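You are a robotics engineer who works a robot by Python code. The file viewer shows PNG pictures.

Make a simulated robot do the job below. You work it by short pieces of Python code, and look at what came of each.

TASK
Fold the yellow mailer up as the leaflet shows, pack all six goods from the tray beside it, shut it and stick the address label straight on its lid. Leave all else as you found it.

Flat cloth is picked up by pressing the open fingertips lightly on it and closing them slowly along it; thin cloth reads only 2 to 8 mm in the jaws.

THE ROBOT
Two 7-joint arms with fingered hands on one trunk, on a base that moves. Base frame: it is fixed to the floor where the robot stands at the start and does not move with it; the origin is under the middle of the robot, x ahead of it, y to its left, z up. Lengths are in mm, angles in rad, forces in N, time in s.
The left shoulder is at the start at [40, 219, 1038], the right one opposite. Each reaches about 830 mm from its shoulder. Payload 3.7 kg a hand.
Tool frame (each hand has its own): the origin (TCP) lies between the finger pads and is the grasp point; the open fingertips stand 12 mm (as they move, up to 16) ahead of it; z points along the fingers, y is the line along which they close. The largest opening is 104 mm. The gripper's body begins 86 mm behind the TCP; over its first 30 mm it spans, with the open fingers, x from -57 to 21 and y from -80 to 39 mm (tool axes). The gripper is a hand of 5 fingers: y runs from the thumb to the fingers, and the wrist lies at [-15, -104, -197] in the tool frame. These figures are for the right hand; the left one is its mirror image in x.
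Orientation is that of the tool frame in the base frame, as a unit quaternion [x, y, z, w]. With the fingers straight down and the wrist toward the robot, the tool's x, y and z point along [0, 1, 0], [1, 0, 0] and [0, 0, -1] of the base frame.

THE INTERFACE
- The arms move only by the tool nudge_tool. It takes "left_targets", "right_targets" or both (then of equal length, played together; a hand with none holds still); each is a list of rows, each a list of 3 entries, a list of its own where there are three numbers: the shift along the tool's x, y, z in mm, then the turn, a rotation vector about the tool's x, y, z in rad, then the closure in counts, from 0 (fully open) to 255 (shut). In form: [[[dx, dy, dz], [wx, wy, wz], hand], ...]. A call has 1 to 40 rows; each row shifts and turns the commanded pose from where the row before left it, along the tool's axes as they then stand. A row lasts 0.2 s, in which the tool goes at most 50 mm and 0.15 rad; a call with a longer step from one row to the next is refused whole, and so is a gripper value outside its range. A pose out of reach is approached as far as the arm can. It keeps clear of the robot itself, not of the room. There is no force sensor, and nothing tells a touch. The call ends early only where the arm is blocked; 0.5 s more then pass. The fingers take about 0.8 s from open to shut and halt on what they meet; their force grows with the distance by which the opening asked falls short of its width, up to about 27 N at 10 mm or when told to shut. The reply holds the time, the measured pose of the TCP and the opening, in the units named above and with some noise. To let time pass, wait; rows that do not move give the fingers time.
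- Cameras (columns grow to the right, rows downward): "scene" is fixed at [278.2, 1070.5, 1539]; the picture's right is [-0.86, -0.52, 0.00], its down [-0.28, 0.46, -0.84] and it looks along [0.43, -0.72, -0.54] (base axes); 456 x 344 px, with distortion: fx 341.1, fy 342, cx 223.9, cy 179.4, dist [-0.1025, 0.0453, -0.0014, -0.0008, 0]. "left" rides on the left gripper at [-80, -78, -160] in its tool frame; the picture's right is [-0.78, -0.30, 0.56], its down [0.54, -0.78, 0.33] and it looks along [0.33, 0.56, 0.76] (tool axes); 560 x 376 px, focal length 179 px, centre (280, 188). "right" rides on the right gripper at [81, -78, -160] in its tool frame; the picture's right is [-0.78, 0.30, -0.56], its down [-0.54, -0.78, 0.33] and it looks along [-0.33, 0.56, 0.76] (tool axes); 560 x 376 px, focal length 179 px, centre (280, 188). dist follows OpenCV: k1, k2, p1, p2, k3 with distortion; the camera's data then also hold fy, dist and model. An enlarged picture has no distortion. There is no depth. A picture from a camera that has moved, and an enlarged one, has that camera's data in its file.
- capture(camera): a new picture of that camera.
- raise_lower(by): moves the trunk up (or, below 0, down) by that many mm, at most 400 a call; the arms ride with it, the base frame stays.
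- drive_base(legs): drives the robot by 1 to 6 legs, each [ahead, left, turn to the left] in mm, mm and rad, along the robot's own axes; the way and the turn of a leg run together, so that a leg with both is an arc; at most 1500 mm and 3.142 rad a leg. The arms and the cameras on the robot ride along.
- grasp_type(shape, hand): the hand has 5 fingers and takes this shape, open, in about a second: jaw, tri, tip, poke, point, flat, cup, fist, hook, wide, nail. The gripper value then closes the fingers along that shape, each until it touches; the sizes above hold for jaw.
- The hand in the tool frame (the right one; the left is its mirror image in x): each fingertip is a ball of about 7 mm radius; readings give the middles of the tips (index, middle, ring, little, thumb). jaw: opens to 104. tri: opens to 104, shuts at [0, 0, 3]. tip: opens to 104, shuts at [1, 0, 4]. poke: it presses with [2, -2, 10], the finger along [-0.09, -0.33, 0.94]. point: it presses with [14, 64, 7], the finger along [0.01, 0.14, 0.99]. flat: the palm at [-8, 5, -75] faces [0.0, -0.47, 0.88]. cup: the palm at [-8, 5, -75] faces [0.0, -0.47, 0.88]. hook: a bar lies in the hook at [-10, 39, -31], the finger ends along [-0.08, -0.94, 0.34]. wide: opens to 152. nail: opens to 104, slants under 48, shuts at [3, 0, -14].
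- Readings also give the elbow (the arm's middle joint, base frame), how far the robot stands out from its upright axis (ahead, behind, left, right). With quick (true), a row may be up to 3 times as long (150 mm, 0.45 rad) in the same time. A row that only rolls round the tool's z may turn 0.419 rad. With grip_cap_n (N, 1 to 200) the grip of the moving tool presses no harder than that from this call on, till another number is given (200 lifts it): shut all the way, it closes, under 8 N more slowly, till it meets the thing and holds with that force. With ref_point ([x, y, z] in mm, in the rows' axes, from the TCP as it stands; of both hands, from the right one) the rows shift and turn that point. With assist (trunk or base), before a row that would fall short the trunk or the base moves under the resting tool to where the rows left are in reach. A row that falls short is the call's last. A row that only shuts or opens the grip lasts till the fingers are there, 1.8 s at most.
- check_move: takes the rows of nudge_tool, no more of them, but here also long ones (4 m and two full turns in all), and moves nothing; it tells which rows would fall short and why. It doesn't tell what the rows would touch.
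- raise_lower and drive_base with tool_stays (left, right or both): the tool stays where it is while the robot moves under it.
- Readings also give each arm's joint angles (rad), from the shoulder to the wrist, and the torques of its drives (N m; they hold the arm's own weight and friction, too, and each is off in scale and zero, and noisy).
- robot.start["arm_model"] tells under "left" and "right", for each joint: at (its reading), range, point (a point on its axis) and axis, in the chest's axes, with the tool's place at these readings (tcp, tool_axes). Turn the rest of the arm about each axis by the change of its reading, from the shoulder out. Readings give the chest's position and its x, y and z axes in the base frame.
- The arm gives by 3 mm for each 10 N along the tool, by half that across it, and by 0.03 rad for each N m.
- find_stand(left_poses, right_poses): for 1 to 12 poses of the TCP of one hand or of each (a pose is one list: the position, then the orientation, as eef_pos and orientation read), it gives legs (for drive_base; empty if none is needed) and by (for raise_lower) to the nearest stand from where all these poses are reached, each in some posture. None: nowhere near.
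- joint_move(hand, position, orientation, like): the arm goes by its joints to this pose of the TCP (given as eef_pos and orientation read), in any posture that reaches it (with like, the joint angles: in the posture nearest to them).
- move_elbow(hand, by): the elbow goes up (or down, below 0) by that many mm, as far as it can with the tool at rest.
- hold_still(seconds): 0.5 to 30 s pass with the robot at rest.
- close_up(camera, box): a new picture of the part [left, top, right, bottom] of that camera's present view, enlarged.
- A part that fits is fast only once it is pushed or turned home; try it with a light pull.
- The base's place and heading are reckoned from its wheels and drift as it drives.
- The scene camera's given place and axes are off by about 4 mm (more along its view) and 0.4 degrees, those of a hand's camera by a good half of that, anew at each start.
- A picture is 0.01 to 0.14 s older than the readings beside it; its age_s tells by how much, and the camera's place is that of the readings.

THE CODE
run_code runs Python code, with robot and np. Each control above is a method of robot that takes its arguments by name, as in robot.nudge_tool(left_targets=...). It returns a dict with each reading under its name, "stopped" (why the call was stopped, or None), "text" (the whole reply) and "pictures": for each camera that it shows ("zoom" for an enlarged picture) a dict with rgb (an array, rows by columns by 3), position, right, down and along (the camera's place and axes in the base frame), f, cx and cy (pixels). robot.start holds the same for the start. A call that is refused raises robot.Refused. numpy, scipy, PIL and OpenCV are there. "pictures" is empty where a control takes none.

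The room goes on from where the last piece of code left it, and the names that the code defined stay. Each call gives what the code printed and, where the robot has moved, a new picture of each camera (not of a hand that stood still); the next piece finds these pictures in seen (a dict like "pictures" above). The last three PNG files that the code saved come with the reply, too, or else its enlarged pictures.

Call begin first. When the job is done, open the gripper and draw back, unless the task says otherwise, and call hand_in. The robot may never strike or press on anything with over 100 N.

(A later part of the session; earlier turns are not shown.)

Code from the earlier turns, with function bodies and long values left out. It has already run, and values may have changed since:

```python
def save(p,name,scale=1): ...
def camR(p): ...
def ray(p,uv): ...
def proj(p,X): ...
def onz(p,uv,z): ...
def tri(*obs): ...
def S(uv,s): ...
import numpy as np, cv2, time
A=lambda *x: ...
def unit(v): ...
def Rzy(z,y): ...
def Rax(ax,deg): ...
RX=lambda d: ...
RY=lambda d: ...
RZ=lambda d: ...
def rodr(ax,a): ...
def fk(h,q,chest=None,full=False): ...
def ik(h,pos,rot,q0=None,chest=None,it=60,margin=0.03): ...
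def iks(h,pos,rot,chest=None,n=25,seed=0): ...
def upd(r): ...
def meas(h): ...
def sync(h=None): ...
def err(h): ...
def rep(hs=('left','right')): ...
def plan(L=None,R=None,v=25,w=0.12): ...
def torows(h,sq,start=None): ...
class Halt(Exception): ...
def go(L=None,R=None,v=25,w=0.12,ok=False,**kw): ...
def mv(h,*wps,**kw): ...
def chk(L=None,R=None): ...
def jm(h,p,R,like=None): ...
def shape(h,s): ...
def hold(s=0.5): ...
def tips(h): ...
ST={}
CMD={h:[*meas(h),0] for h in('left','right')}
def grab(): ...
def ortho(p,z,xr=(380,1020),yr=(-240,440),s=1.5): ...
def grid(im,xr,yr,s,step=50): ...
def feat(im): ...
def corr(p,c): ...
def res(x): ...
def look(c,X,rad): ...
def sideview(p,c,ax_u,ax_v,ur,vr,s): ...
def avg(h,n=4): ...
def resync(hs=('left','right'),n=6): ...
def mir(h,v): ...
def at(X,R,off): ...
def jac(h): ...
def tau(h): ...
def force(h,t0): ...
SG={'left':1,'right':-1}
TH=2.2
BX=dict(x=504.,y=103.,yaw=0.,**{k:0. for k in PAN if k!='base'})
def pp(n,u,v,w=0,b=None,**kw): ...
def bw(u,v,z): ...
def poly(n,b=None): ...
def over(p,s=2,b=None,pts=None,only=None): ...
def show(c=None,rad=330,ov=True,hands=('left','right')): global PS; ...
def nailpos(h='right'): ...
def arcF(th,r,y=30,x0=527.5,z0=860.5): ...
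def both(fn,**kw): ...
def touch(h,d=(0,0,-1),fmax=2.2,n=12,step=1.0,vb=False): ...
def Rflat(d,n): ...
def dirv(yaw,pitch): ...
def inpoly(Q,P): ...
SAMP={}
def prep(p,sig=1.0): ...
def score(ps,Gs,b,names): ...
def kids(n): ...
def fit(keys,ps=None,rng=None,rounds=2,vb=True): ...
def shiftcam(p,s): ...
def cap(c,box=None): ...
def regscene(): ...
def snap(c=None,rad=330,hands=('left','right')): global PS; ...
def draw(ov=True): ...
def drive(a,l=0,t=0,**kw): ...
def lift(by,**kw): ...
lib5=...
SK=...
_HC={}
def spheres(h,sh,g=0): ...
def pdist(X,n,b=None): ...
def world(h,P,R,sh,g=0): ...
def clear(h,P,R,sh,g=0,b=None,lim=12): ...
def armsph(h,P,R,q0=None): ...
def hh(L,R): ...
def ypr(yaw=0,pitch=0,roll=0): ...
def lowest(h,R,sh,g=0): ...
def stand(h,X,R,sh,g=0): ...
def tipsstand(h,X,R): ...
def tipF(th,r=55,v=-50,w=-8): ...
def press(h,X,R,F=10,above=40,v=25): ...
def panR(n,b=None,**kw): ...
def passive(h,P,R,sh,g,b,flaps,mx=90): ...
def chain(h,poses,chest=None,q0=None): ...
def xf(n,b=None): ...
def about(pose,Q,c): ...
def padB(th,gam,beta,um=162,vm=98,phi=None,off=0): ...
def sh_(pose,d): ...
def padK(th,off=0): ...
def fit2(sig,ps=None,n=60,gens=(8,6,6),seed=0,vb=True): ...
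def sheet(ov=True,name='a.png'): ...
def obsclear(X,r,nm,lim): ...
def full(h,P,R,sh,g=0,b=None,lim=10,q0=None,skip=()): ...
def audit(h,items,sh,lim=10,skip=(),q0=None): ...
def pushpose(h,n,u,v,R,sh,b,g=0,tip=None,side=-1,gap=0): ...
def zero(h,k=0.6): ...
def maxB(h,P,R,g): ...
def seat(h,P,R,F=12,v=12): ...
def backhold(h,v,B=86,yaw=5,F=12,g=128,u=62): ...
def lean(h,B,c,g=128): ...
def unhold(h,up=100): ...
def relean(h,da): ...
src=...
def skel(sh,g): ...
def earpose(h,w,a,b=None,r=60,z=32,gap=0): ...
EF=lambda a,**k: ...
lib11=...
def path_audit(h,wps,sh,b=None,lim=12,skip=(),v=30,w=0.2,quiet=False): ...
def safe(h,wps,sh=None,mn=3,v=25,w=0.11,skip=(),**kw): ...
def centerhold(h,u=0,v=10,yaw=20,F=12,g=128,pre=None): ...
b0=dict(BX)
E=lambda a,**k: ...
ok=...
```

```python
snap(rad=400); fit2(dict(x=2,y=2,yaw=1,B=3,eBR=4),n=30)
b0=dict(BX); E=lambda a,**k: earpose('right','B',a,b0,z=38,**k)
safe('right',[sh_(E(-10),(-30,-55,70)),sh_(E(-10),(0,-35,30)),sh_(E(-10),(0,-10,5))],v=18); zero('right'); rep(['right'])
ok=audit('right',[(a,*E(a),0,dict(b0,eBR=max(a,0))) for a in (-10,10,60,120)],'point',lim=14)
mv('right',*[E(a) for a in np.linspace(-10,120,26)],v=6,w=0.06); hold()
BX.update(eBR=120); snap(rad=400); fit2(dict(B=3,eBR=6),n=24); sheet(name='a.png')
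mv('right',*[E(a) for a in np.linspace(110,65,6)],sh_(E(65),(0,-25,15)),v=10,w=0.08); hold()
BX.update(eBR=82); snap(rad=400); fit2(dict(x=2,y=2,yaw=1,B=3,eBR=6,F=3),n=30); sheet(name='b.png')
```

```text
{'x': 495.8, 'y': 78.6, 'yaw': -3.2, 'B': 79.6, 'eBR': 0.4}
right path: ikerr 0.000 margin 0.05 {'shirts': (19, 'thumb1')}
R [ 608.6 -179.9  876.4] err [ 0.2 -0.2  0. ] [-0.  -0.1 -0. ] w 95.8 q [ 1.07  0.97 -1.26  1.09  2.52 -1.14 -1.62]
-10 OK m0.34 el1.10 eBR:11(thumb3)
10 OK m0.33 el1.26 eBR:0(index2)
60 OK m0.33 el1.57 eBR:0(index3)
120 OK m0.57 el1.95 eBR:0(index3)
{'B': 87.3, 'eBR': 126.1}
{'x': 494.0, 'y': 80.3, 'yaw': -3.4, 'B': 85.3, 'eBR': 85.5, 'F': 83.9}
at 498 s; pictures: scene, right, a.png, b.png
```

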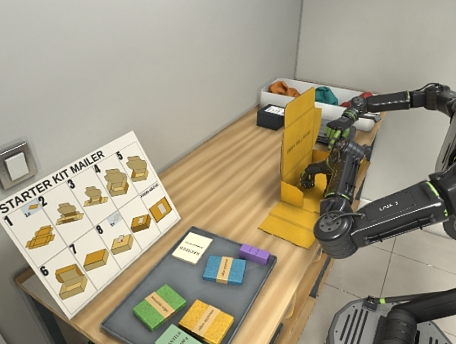

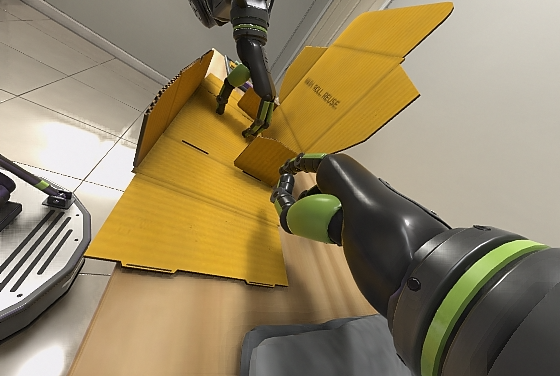

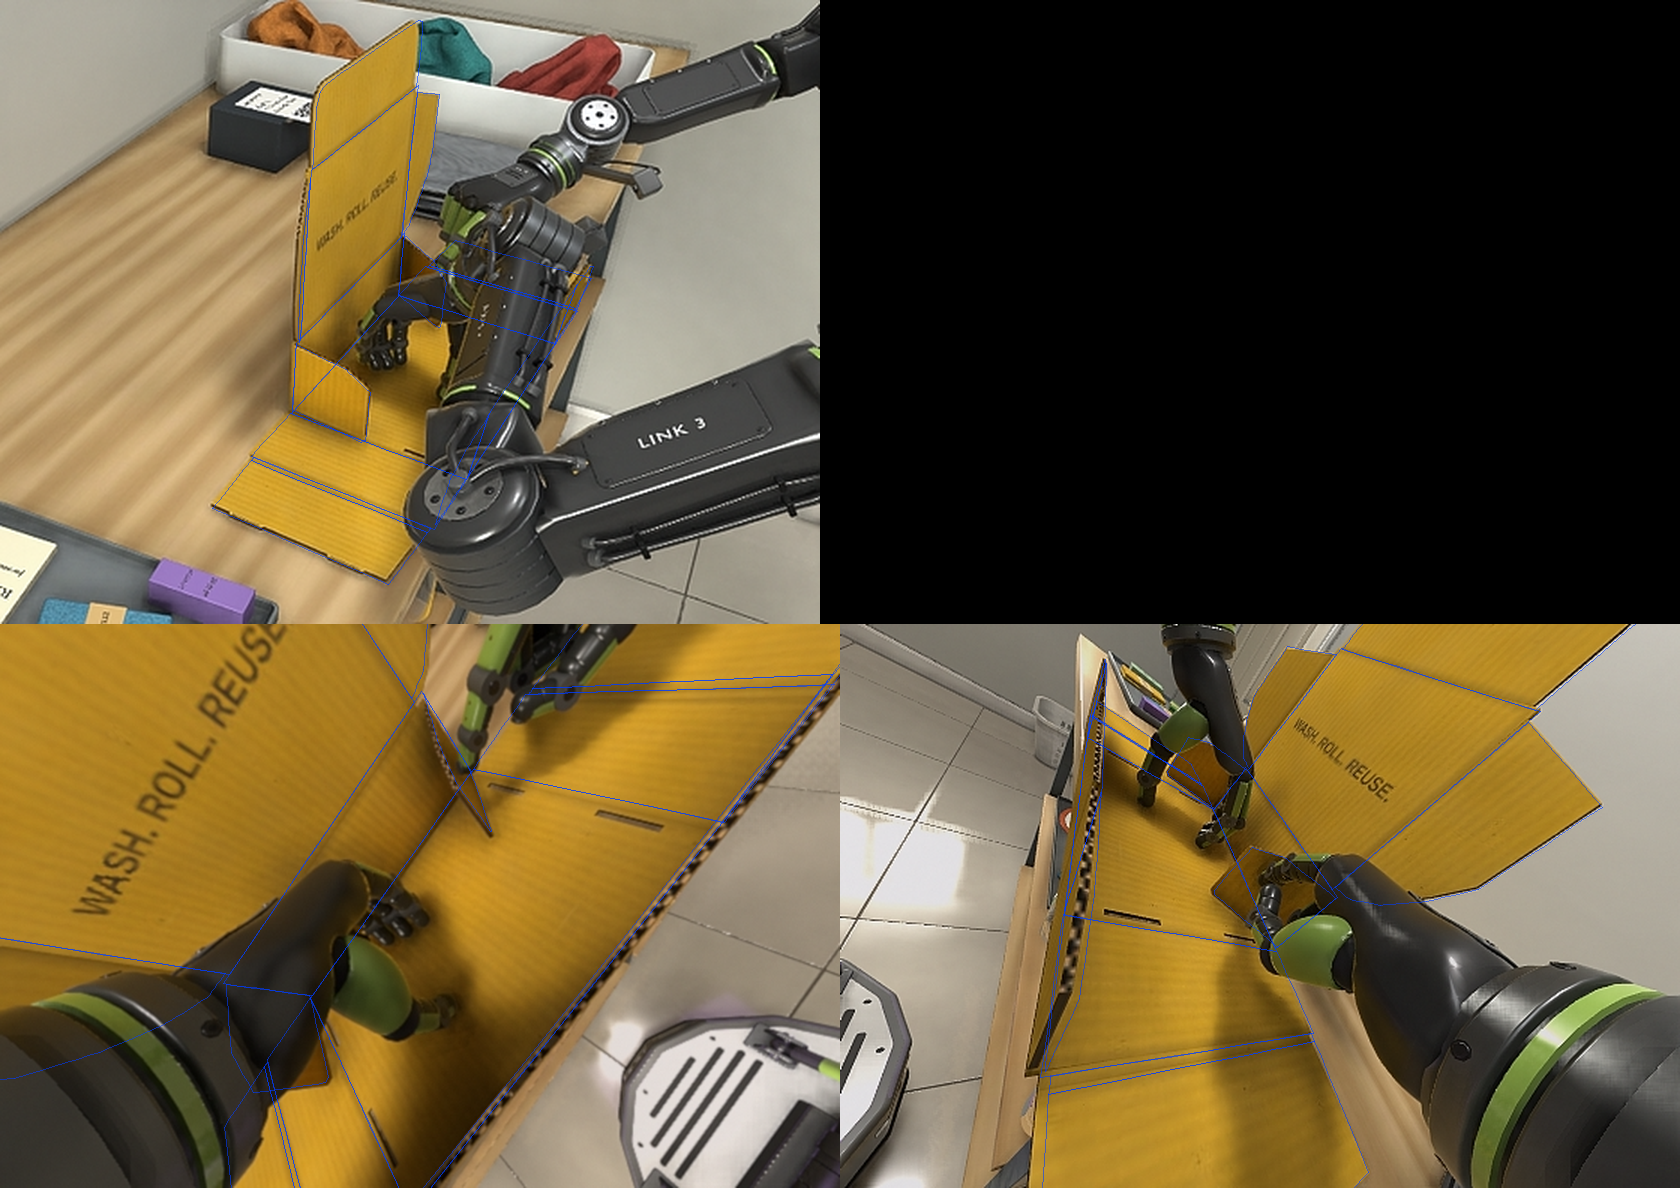

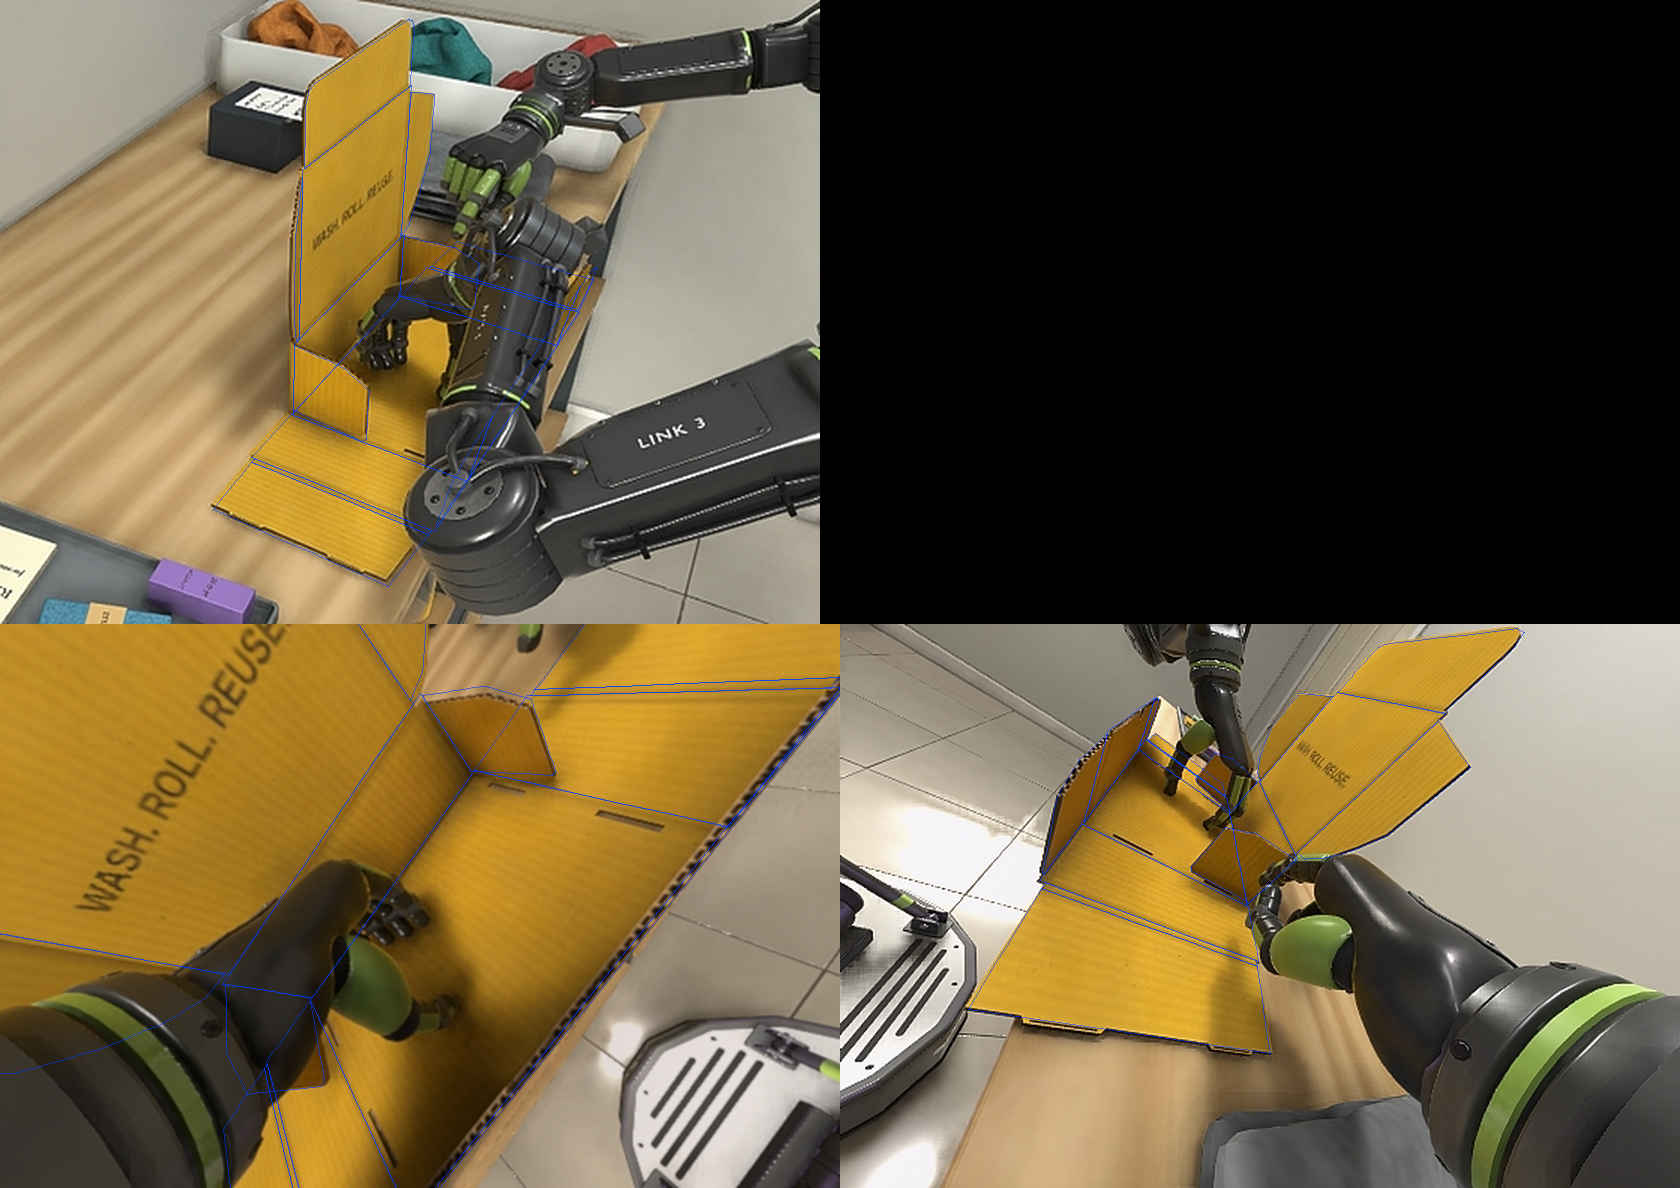

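```python
unhold('left',120)
safe('right',[(CMD['right'][0]+A(-20,-20,90),),(bw(20,-260,170),ypr(40,15))])
safe('left',[(bw(-10,180,190),ypr(-15,5))])
drive(-160)
snap(rad=400); fit2(dict(x=4,y=4,yaw=1,B=2,F=2),ps=[PS['left'],PS['right']],n=30); regscene(); sheet(name='a.png')
centerhold('left',5,25,yaw=25)
b0=dict(BX); E=lambda a,**k: earpose('right','F',a,b0,z=30,**k)
ok=audit('right',[(a,*E(a),0,dict(b0,eFR=max(a,0))) for a in (-14,10,30,60,90,120)],'point',lim=14)
print(hh((*meas('left'),'jaw',128),(*E(120),'point',0)))
safe('right',[sh_(E(-16),(0,-30,110)),sh_(E(-16),(-5,-5,10))],v=18); zero('right'); rep(['right'])
```

```text
right path: ikerr 0.001 margin 0.33 {}
left path: ikerr 0.000 margin 0.18 {}
drive None [-84.4, 101.4, 0.008]
{'x': 491.6, 'y': 80.1, 'yaw': -3.1, 'B': 85.6, 'F': 87.3}
scene off [-3.25 -2.5   0.24]
left path: ikerr 0.000 margin 0.25 {}
seat left [-0.1  1.2 10.6] [ 0.   0.  -6.9]
-14 OK m0.34 el1.91 
10 OK m0.38 el1.79 eFR:0(index3)
30 OK m0.41 el1.66 eFR:0(index3)
60 OK m0.45 el1.50 eFR:0(index3)
90 OK m0.47 el1.26 eFR:0(index3)
120 OK m0.48 el1.07 eFR:0(index3) eBR:9(ring1)
(116, 'index1', 'index3')
right path: ikerr 0.000 margin 0.28 {}
R [ 342.4 -153.1  879.1] err [0.4 0.8 0.2] [0.  0.1 0. ] w 95.9 q [ 0.79  1.44 -1.26  1.95  2.55 -0.32 -1.41]
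at 520 s; pictures: scene, right, left, a.png
```

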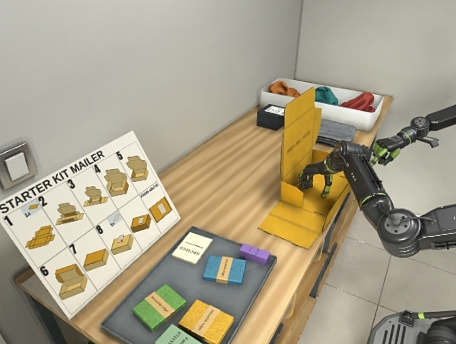

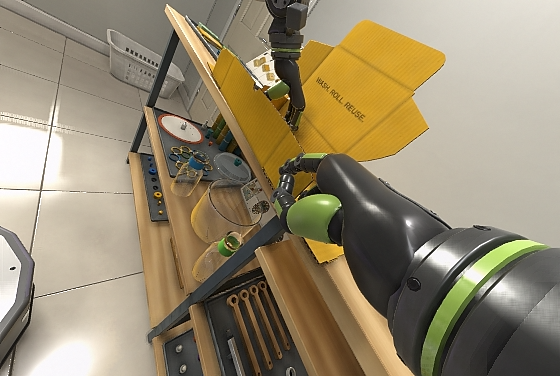

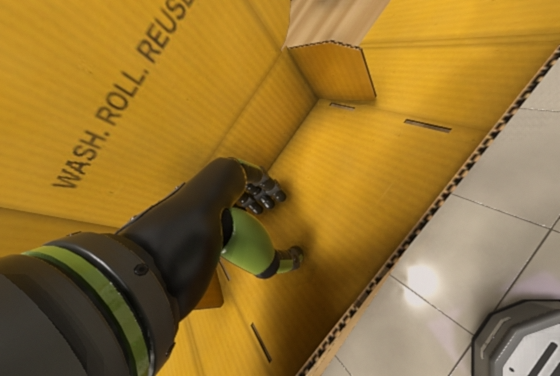

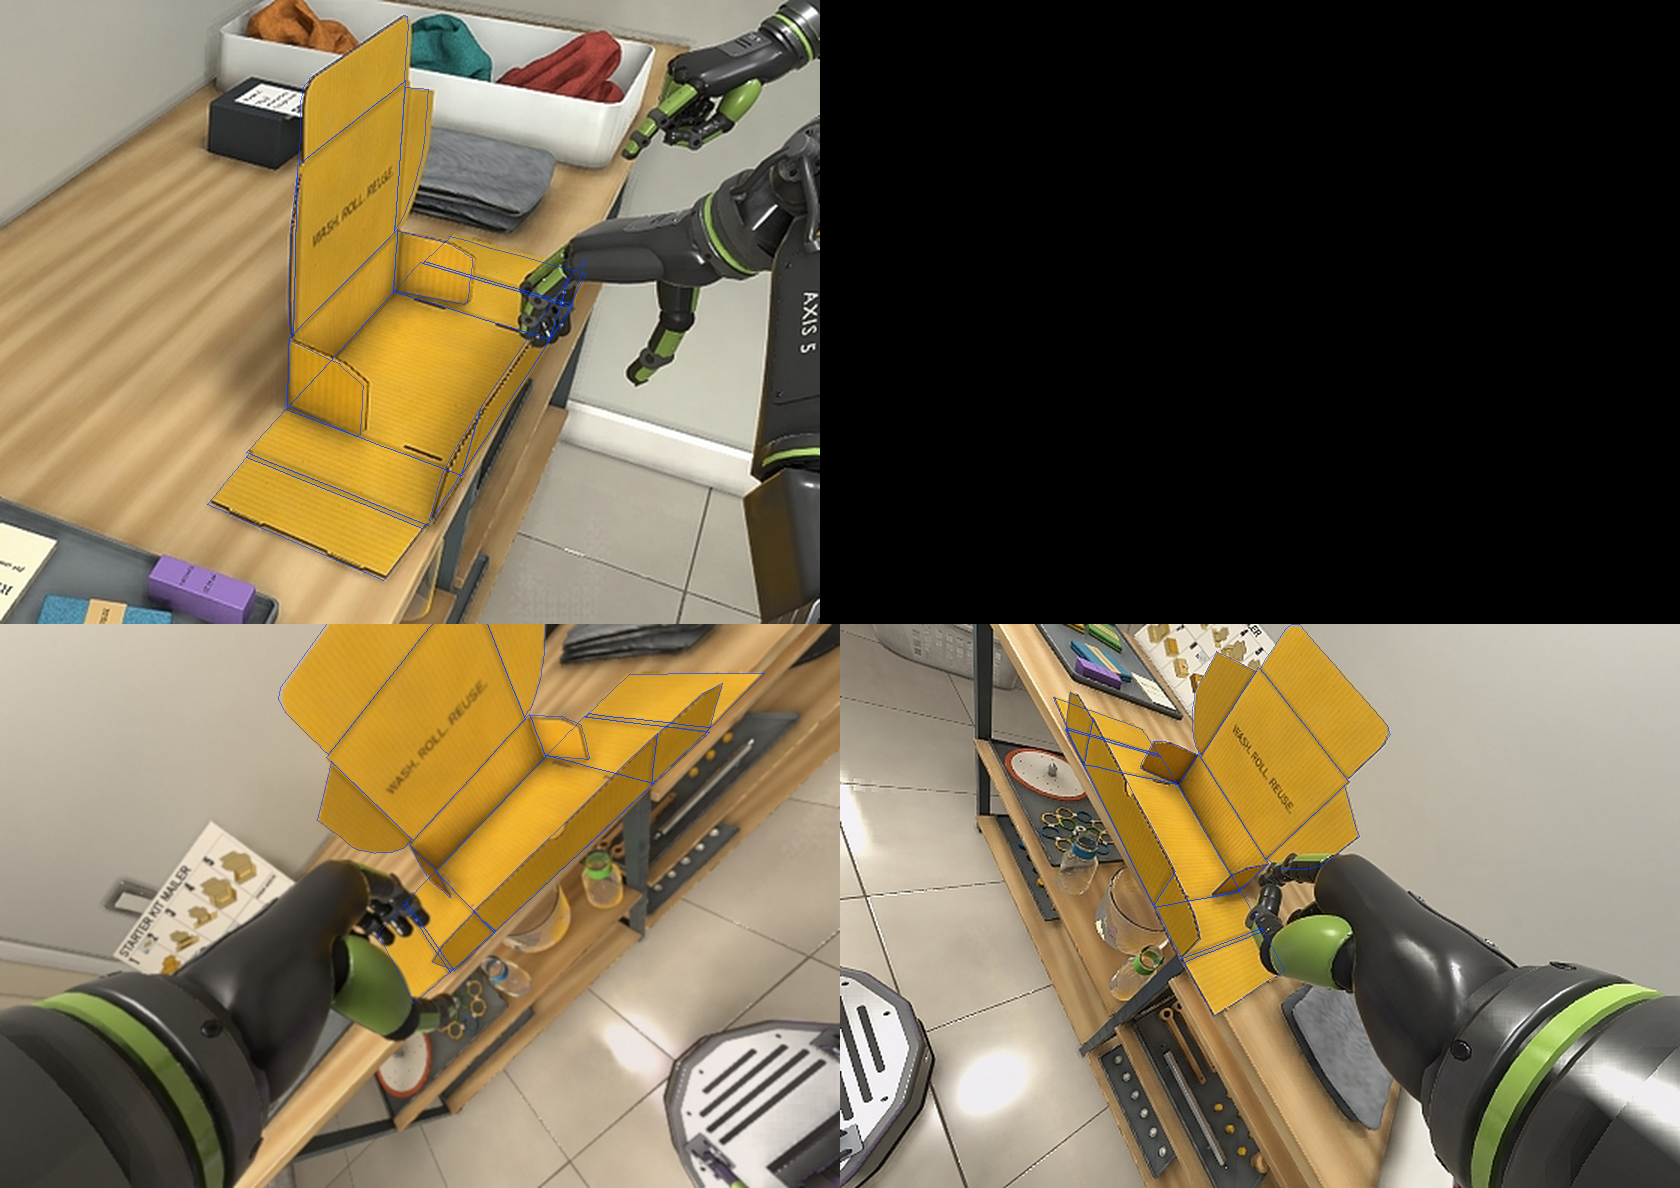

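```python
def earpose(h,w,a,b=None,r=60,z=32,gap=0):
    s=SG[h]; n='e'+w+('L' if s>0 else 'R'); b=dict(BX if b is None else b,**{n:a})
    yaw=np.interp(a,[0,60,125],[-78,-78,-62]) if w=='B' else np.interp(a,[0,60,125],[-50,-60,-78])
    return pushpose(h,n,(86.5+z)*(1 if w=='B' else -1),s*(130.5+r),ypr(s*yaw,26),'point',b,gap=gap)
ok=audit('right',[(a,*E(a),0,dict(b0,eFR=max(a,0))) for a in (-10,60,119)],'point',lim=14)
mv('right',*[E(a) for a in np.linspace(-12,119,26)],v=6,w=0.06); hold()
BX.update(eFR=120); snap(rad=400); fit2(dict(F=3,eFR=6),n=24); sheet(name='a.png')
mv('right',*[E(a) for a in np.linspace(110,65,6)],sh_(E(65),(0,-25,15)),v=10,w=0.08); hold()
BX.update(eFR=82); snap(rad=400); fit2(dict(x=2,y=2,yaw=1,B=3,eFR=6,eBR=3,F=3),n=30); sheet(name='b.png')
```

```text
-10 OK m0.36 el1.97 eFR:11(index3)
60 OK m0.42 el1.60 eFR:0(index3)
119 OK m0.45 el1.32 eFR:0(index3)
{'F': 86.7, 'eFR': 125.0}
{'x': 491.9, 'y': 80.3, 'yaw': -3.0, 'B': 85.5, 'eFR': 84.4, 'eBR': 87.5, 'F': 87.9}
at 532 s; pictures: scene, right, left, a.png, b.png
```

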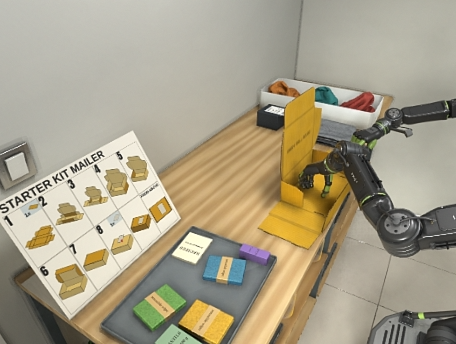

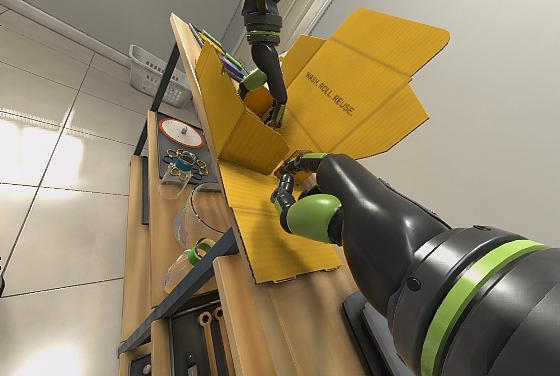

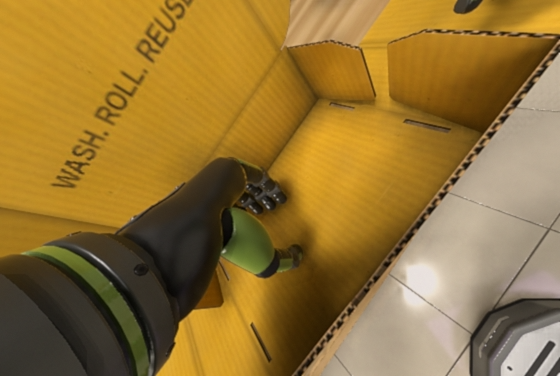

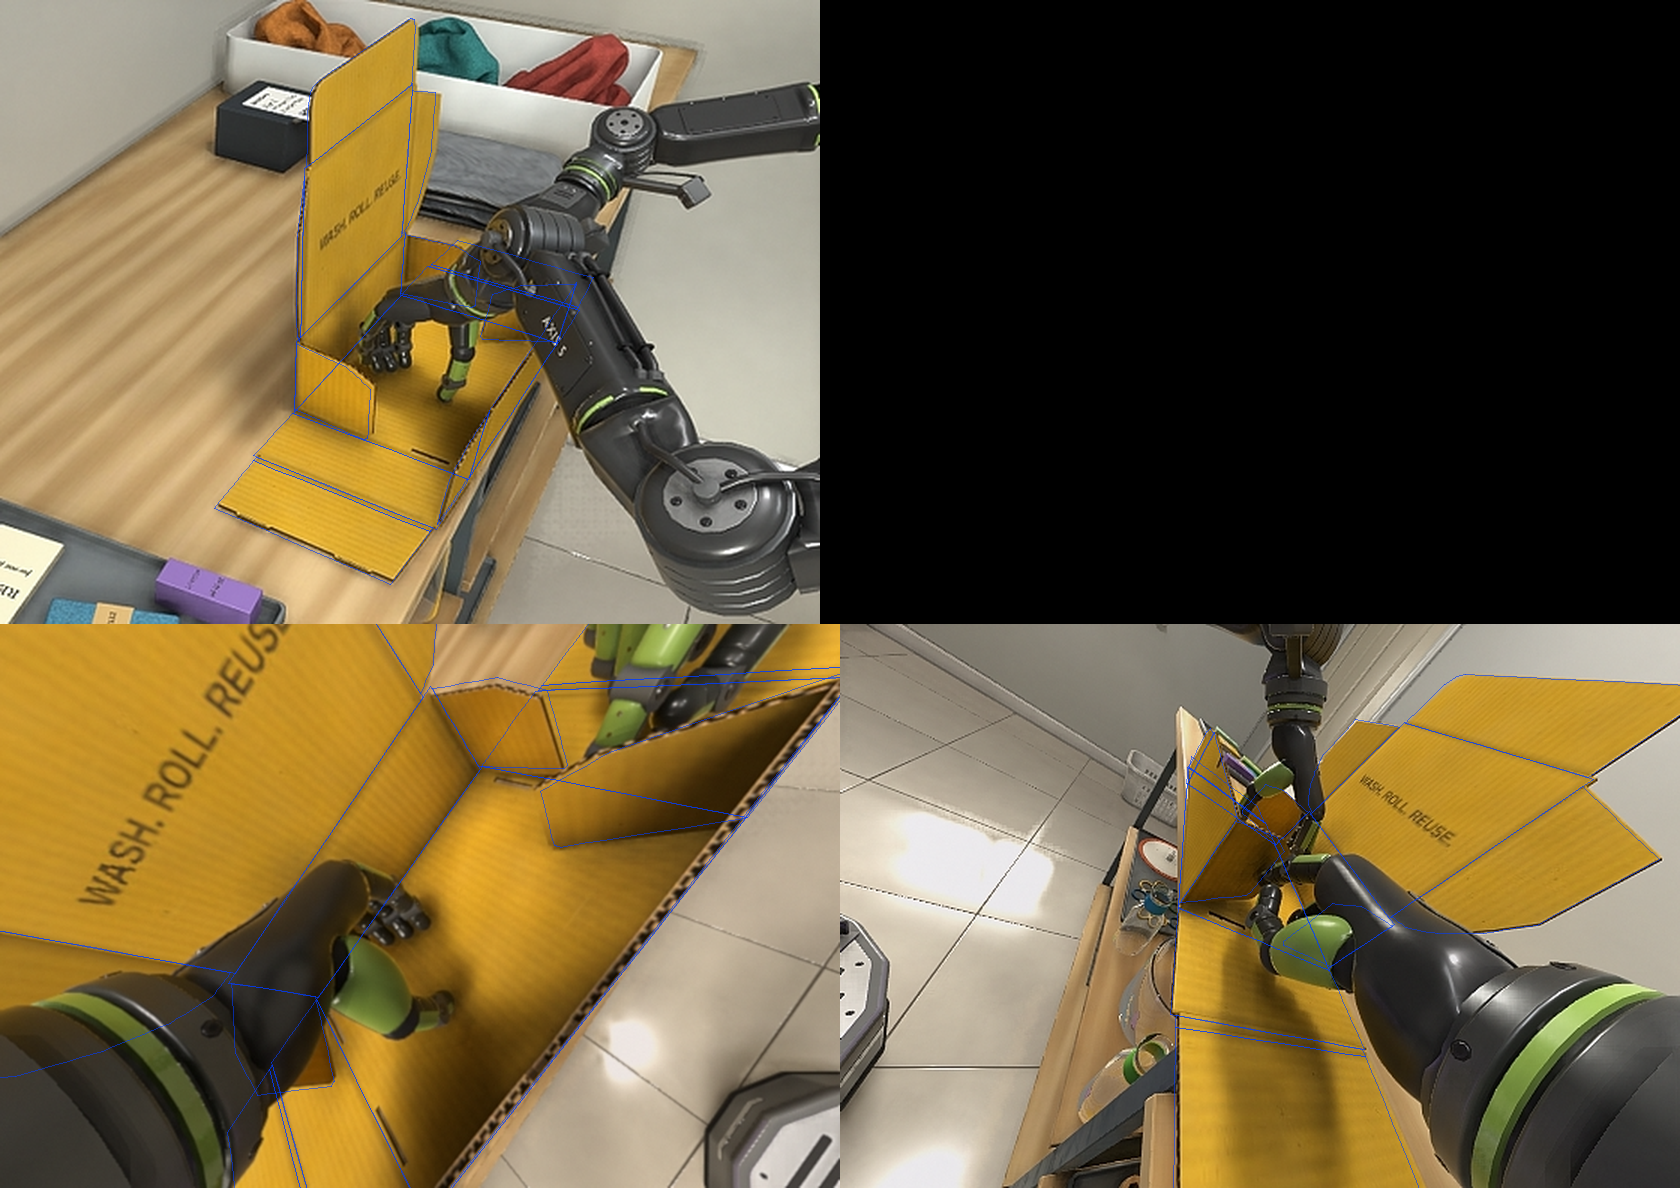

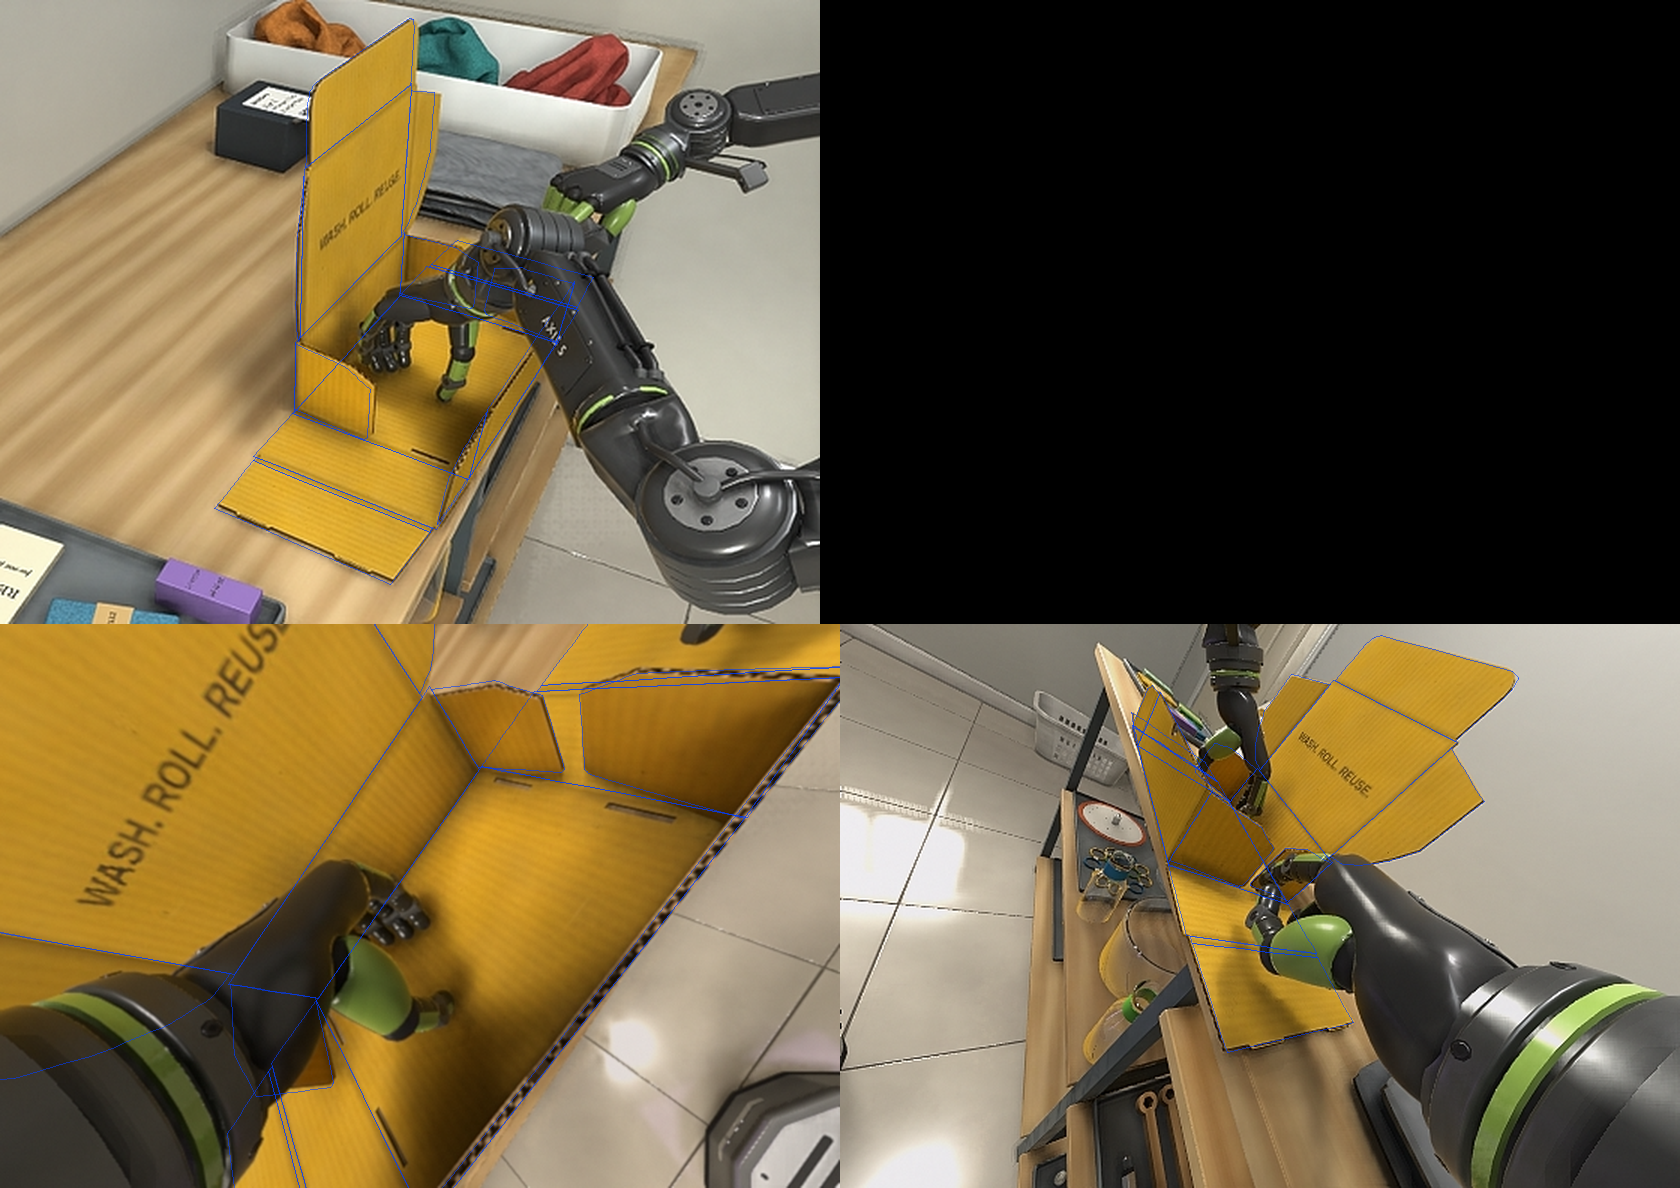

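```python
safe('right',[(CMD['right'][0]+A(-10,-20,100),),(bw(-40,-230,180),ypr(30,10))]); shape('right','jaw')
unhold('left',120)
safe('left',[(bw(-60,180,190),ypr(-25,10)),(bw(-100,260,170),ypr(-40,20))]); shape('left','point')
centerhold('right',5,-15,yaw=25)
snap(rad=400); fit2(dict(x=2,y=2,yaw=1,F=2,eBL=3),n=24)
b0=dict(BX); E=lambda a,**k: earpose('left','F',a,b0,z=30,**k)
ok=audit('left',[(a,*E(a),0,dict(b0,eFL=max(a,0))) for a in (-10,30,60,119)],'point',lim=14); assert ok
print(hh((*E(120),'point',0),(*meas('right'),'jaw',128)))
safe('left',[sh_(E(-16),(0,30,110)),sh_(E(-16),(-5,5,10))],v=18); zero('left')
mv('left',*[E(a) for a in np.linspace(-12,119,26)],v=6,w=0.06); hold()
mv('left',*[E(a) for a in np.linspace(110,65,6)],sh_(E(65),(0,25,15)),v=10,w=0.08); hold()
BX.update(eFL=84); snap(rad=400); fit2(dict(x=2,y=2,yaw=1,B=3,eFL=6,eBL=3,F=3),n=30); sheet(name='b.png')
```

```text
right path: ikerr 0.000 margin 0.39 {}
left path: ikerr 0.000 margin 0.51 {}
right path: ikerr 0.000 margin 0.61 {}
seat right [ 1.4  0.1 10.2] [ 0.  0. -6.]
{'x': 491.9, 'y': 80.2, 'yaw': -3.2, 'F': 85.6, 'eBL': 82.2}
-10 OK m0.64 el1.87 eFL:11(index3)
30 OK m0.87 el1.64 eFL:0(index3)
60 OK m1.01 el1.48 eFL:0(index3)
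119 OK m0.79 el1.17 eFL:0(index3)
(106, 'index3', 'index1')
left path: ikerr 0.000 margin 0.53 {}
{'x': 491.9, 'y': 80.6, 'yaw': -3.4, 'B': 85.3, 'eFL': 84.2, 'eBL': 84.3, 'F': 88.1}
at 568 s; pictures: scene, right, left, b.png
```

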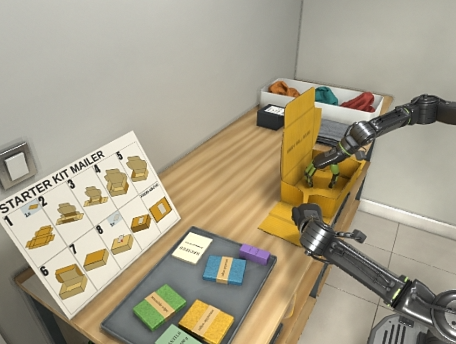

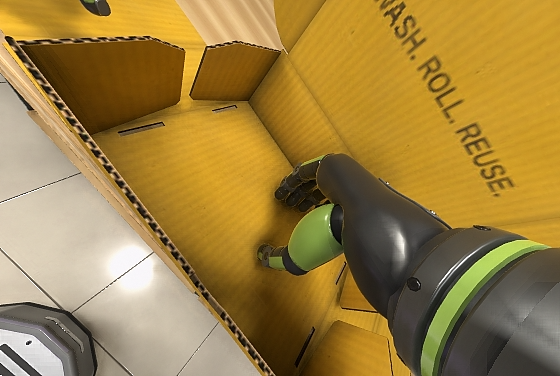

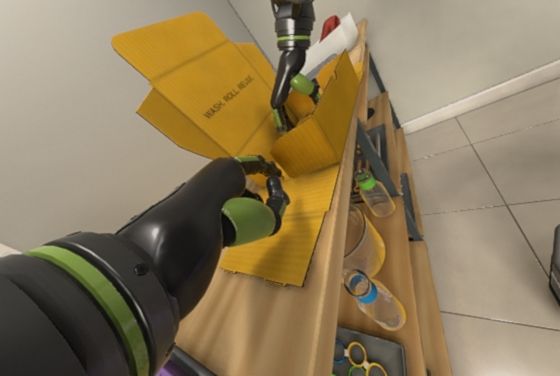

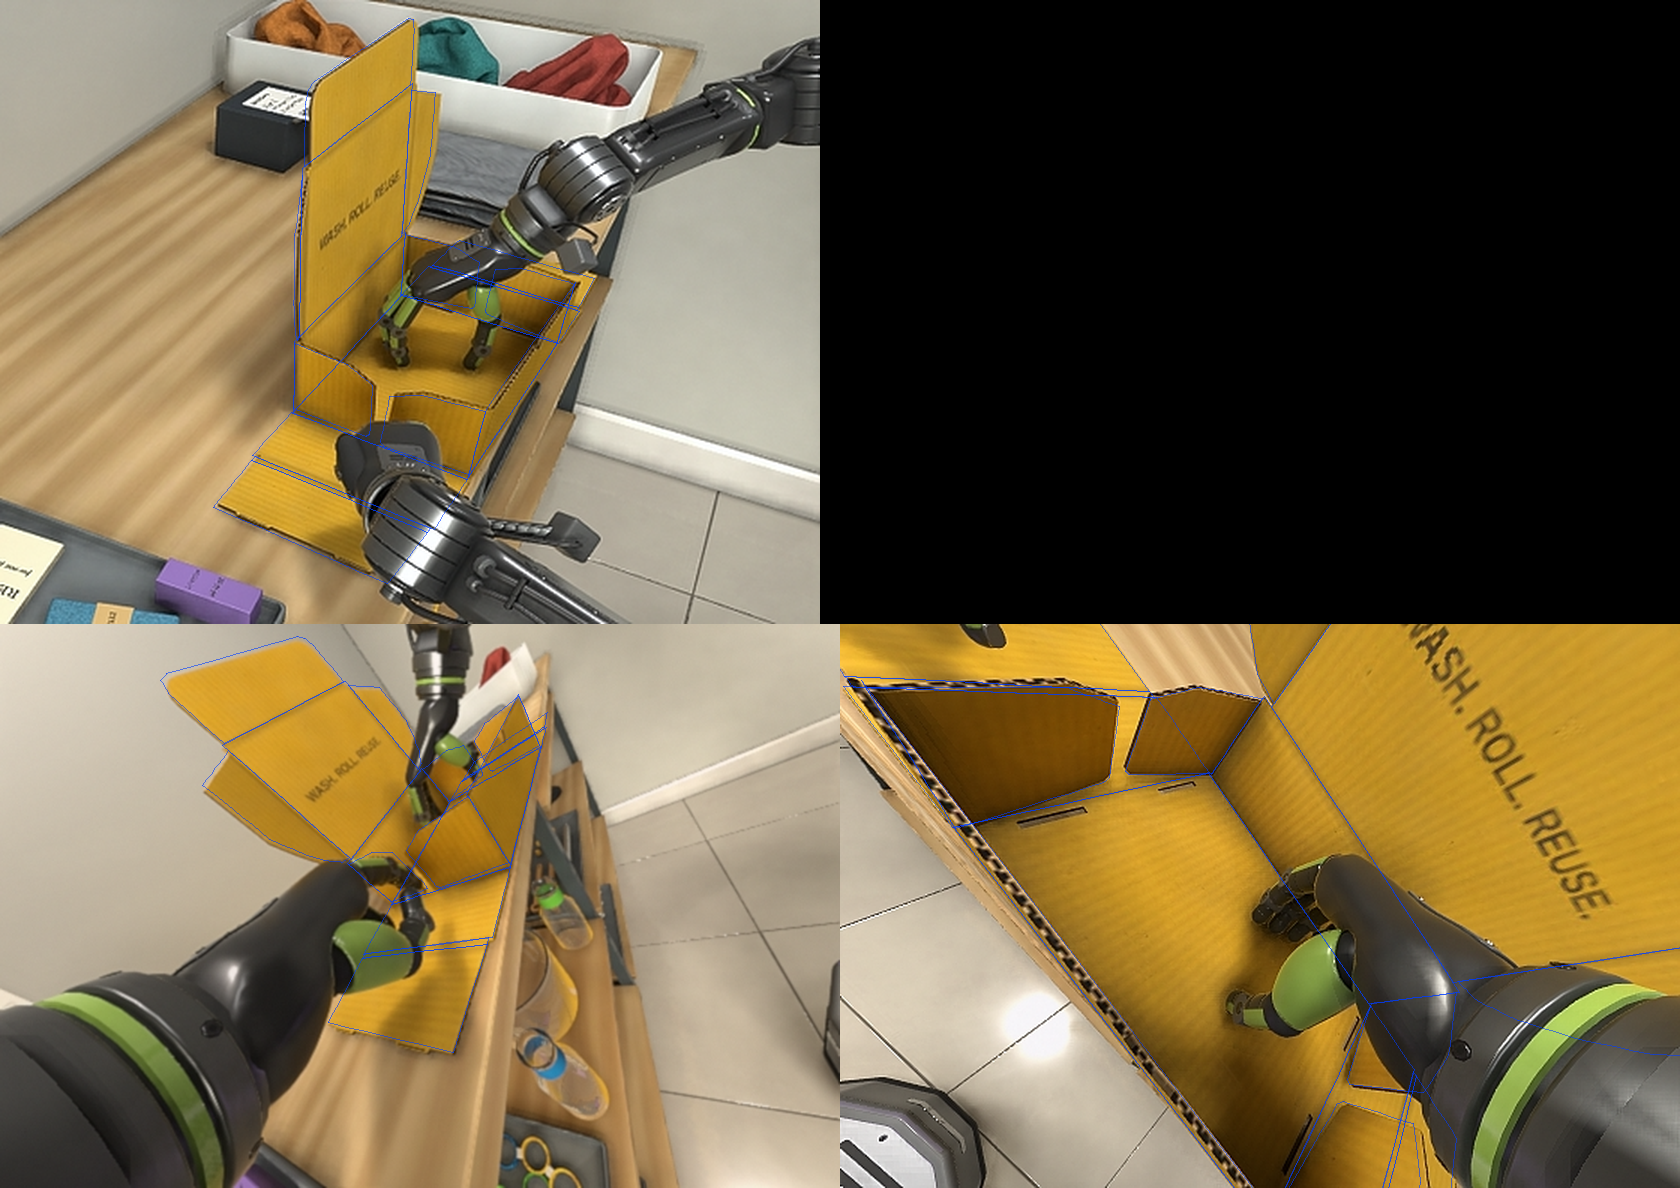

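```python
def ppd(n1,n2,b):
    R,t=xf(n1,b); X=SAMP[n1][0]@R.T+t; R2,t2=xf(n2,b); X2=SAMP[n2][0]@R2.T+t2
    return min(pdist(X,n2,b).min(),pdist(X2,n1,b).min())-TH/2
for B in (86,82,78,74):
    print(B,[round(min(ppd('iL','wL',dict(BX,B=B,oL=t)) for t in tt),1) for tt in ([40,45,50,55],[60,65,70],[75,80],[85,90])],round(min(ppd('iR','wR',dict(BX,B=B,oR=t)) for t in range(40,91,5)),1))
safe('left',[(CMD['left'][0]+A(-10,20,100),),(bw(-130,260,170),ypr(-30,20))])
unhold('right',115)
PR0=(pp('F',-86.5-22,15,0),ypr(0,5))
safe('right',[(PR0[0]+A(0,0,100),PR0[1],150)]); zero('right'); mv('right',(PR0[0],),v=12)
mv('right',(None,None,255),grip_cap_n=15); hold()
Q=RZ(3.4); mv('right',(PR0[0]+A(-50,8,0),Q*PR0[1]),v=5); hold()
mv('right',(None,None,220),(None,None,150),grip_cap_n=200); hold(); mv('right',(CMD['right'][0]+A(0,0,100),),v=15)
mv('right',(A(440,-60,1050),ypr(15,5)),v=25)
BX.update(x=BX['x']-50,y=BX['y']+10,yaw=-0.5); snap(rad=400); fit2(dict(x=4,y=5,yaw=2,B=3,F=4),n=40); sheet(name='b.png')
```

```text
86 [np.float64(37.1), np.float64(1.5), np.float64(-2.1), np.float64(-1.1)] 6.5
82 [np.float64(37.3), np.float64(2.0), np.float64(0.3), np.float64(4.6)] 12.4
78 [np.float64(38.3), np.float64(9.3), np.float64(8.1), np.float64(10.7)] 18.1
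74 [np.float64(40.3), np.float64(17.5), np.float64(15.6), np.float64(16.8)] 23.9
left path: ikerr 0.000 margin 0.34 {}
right path: ikerr 0.000 margin 0.38 {}
{'x': 437.6, 'y': 85.5, 'yaw': -6.4, 'B': 85.1, 'F': 86.8}
at 592 s; pictures: scene, right, left, b.png
```

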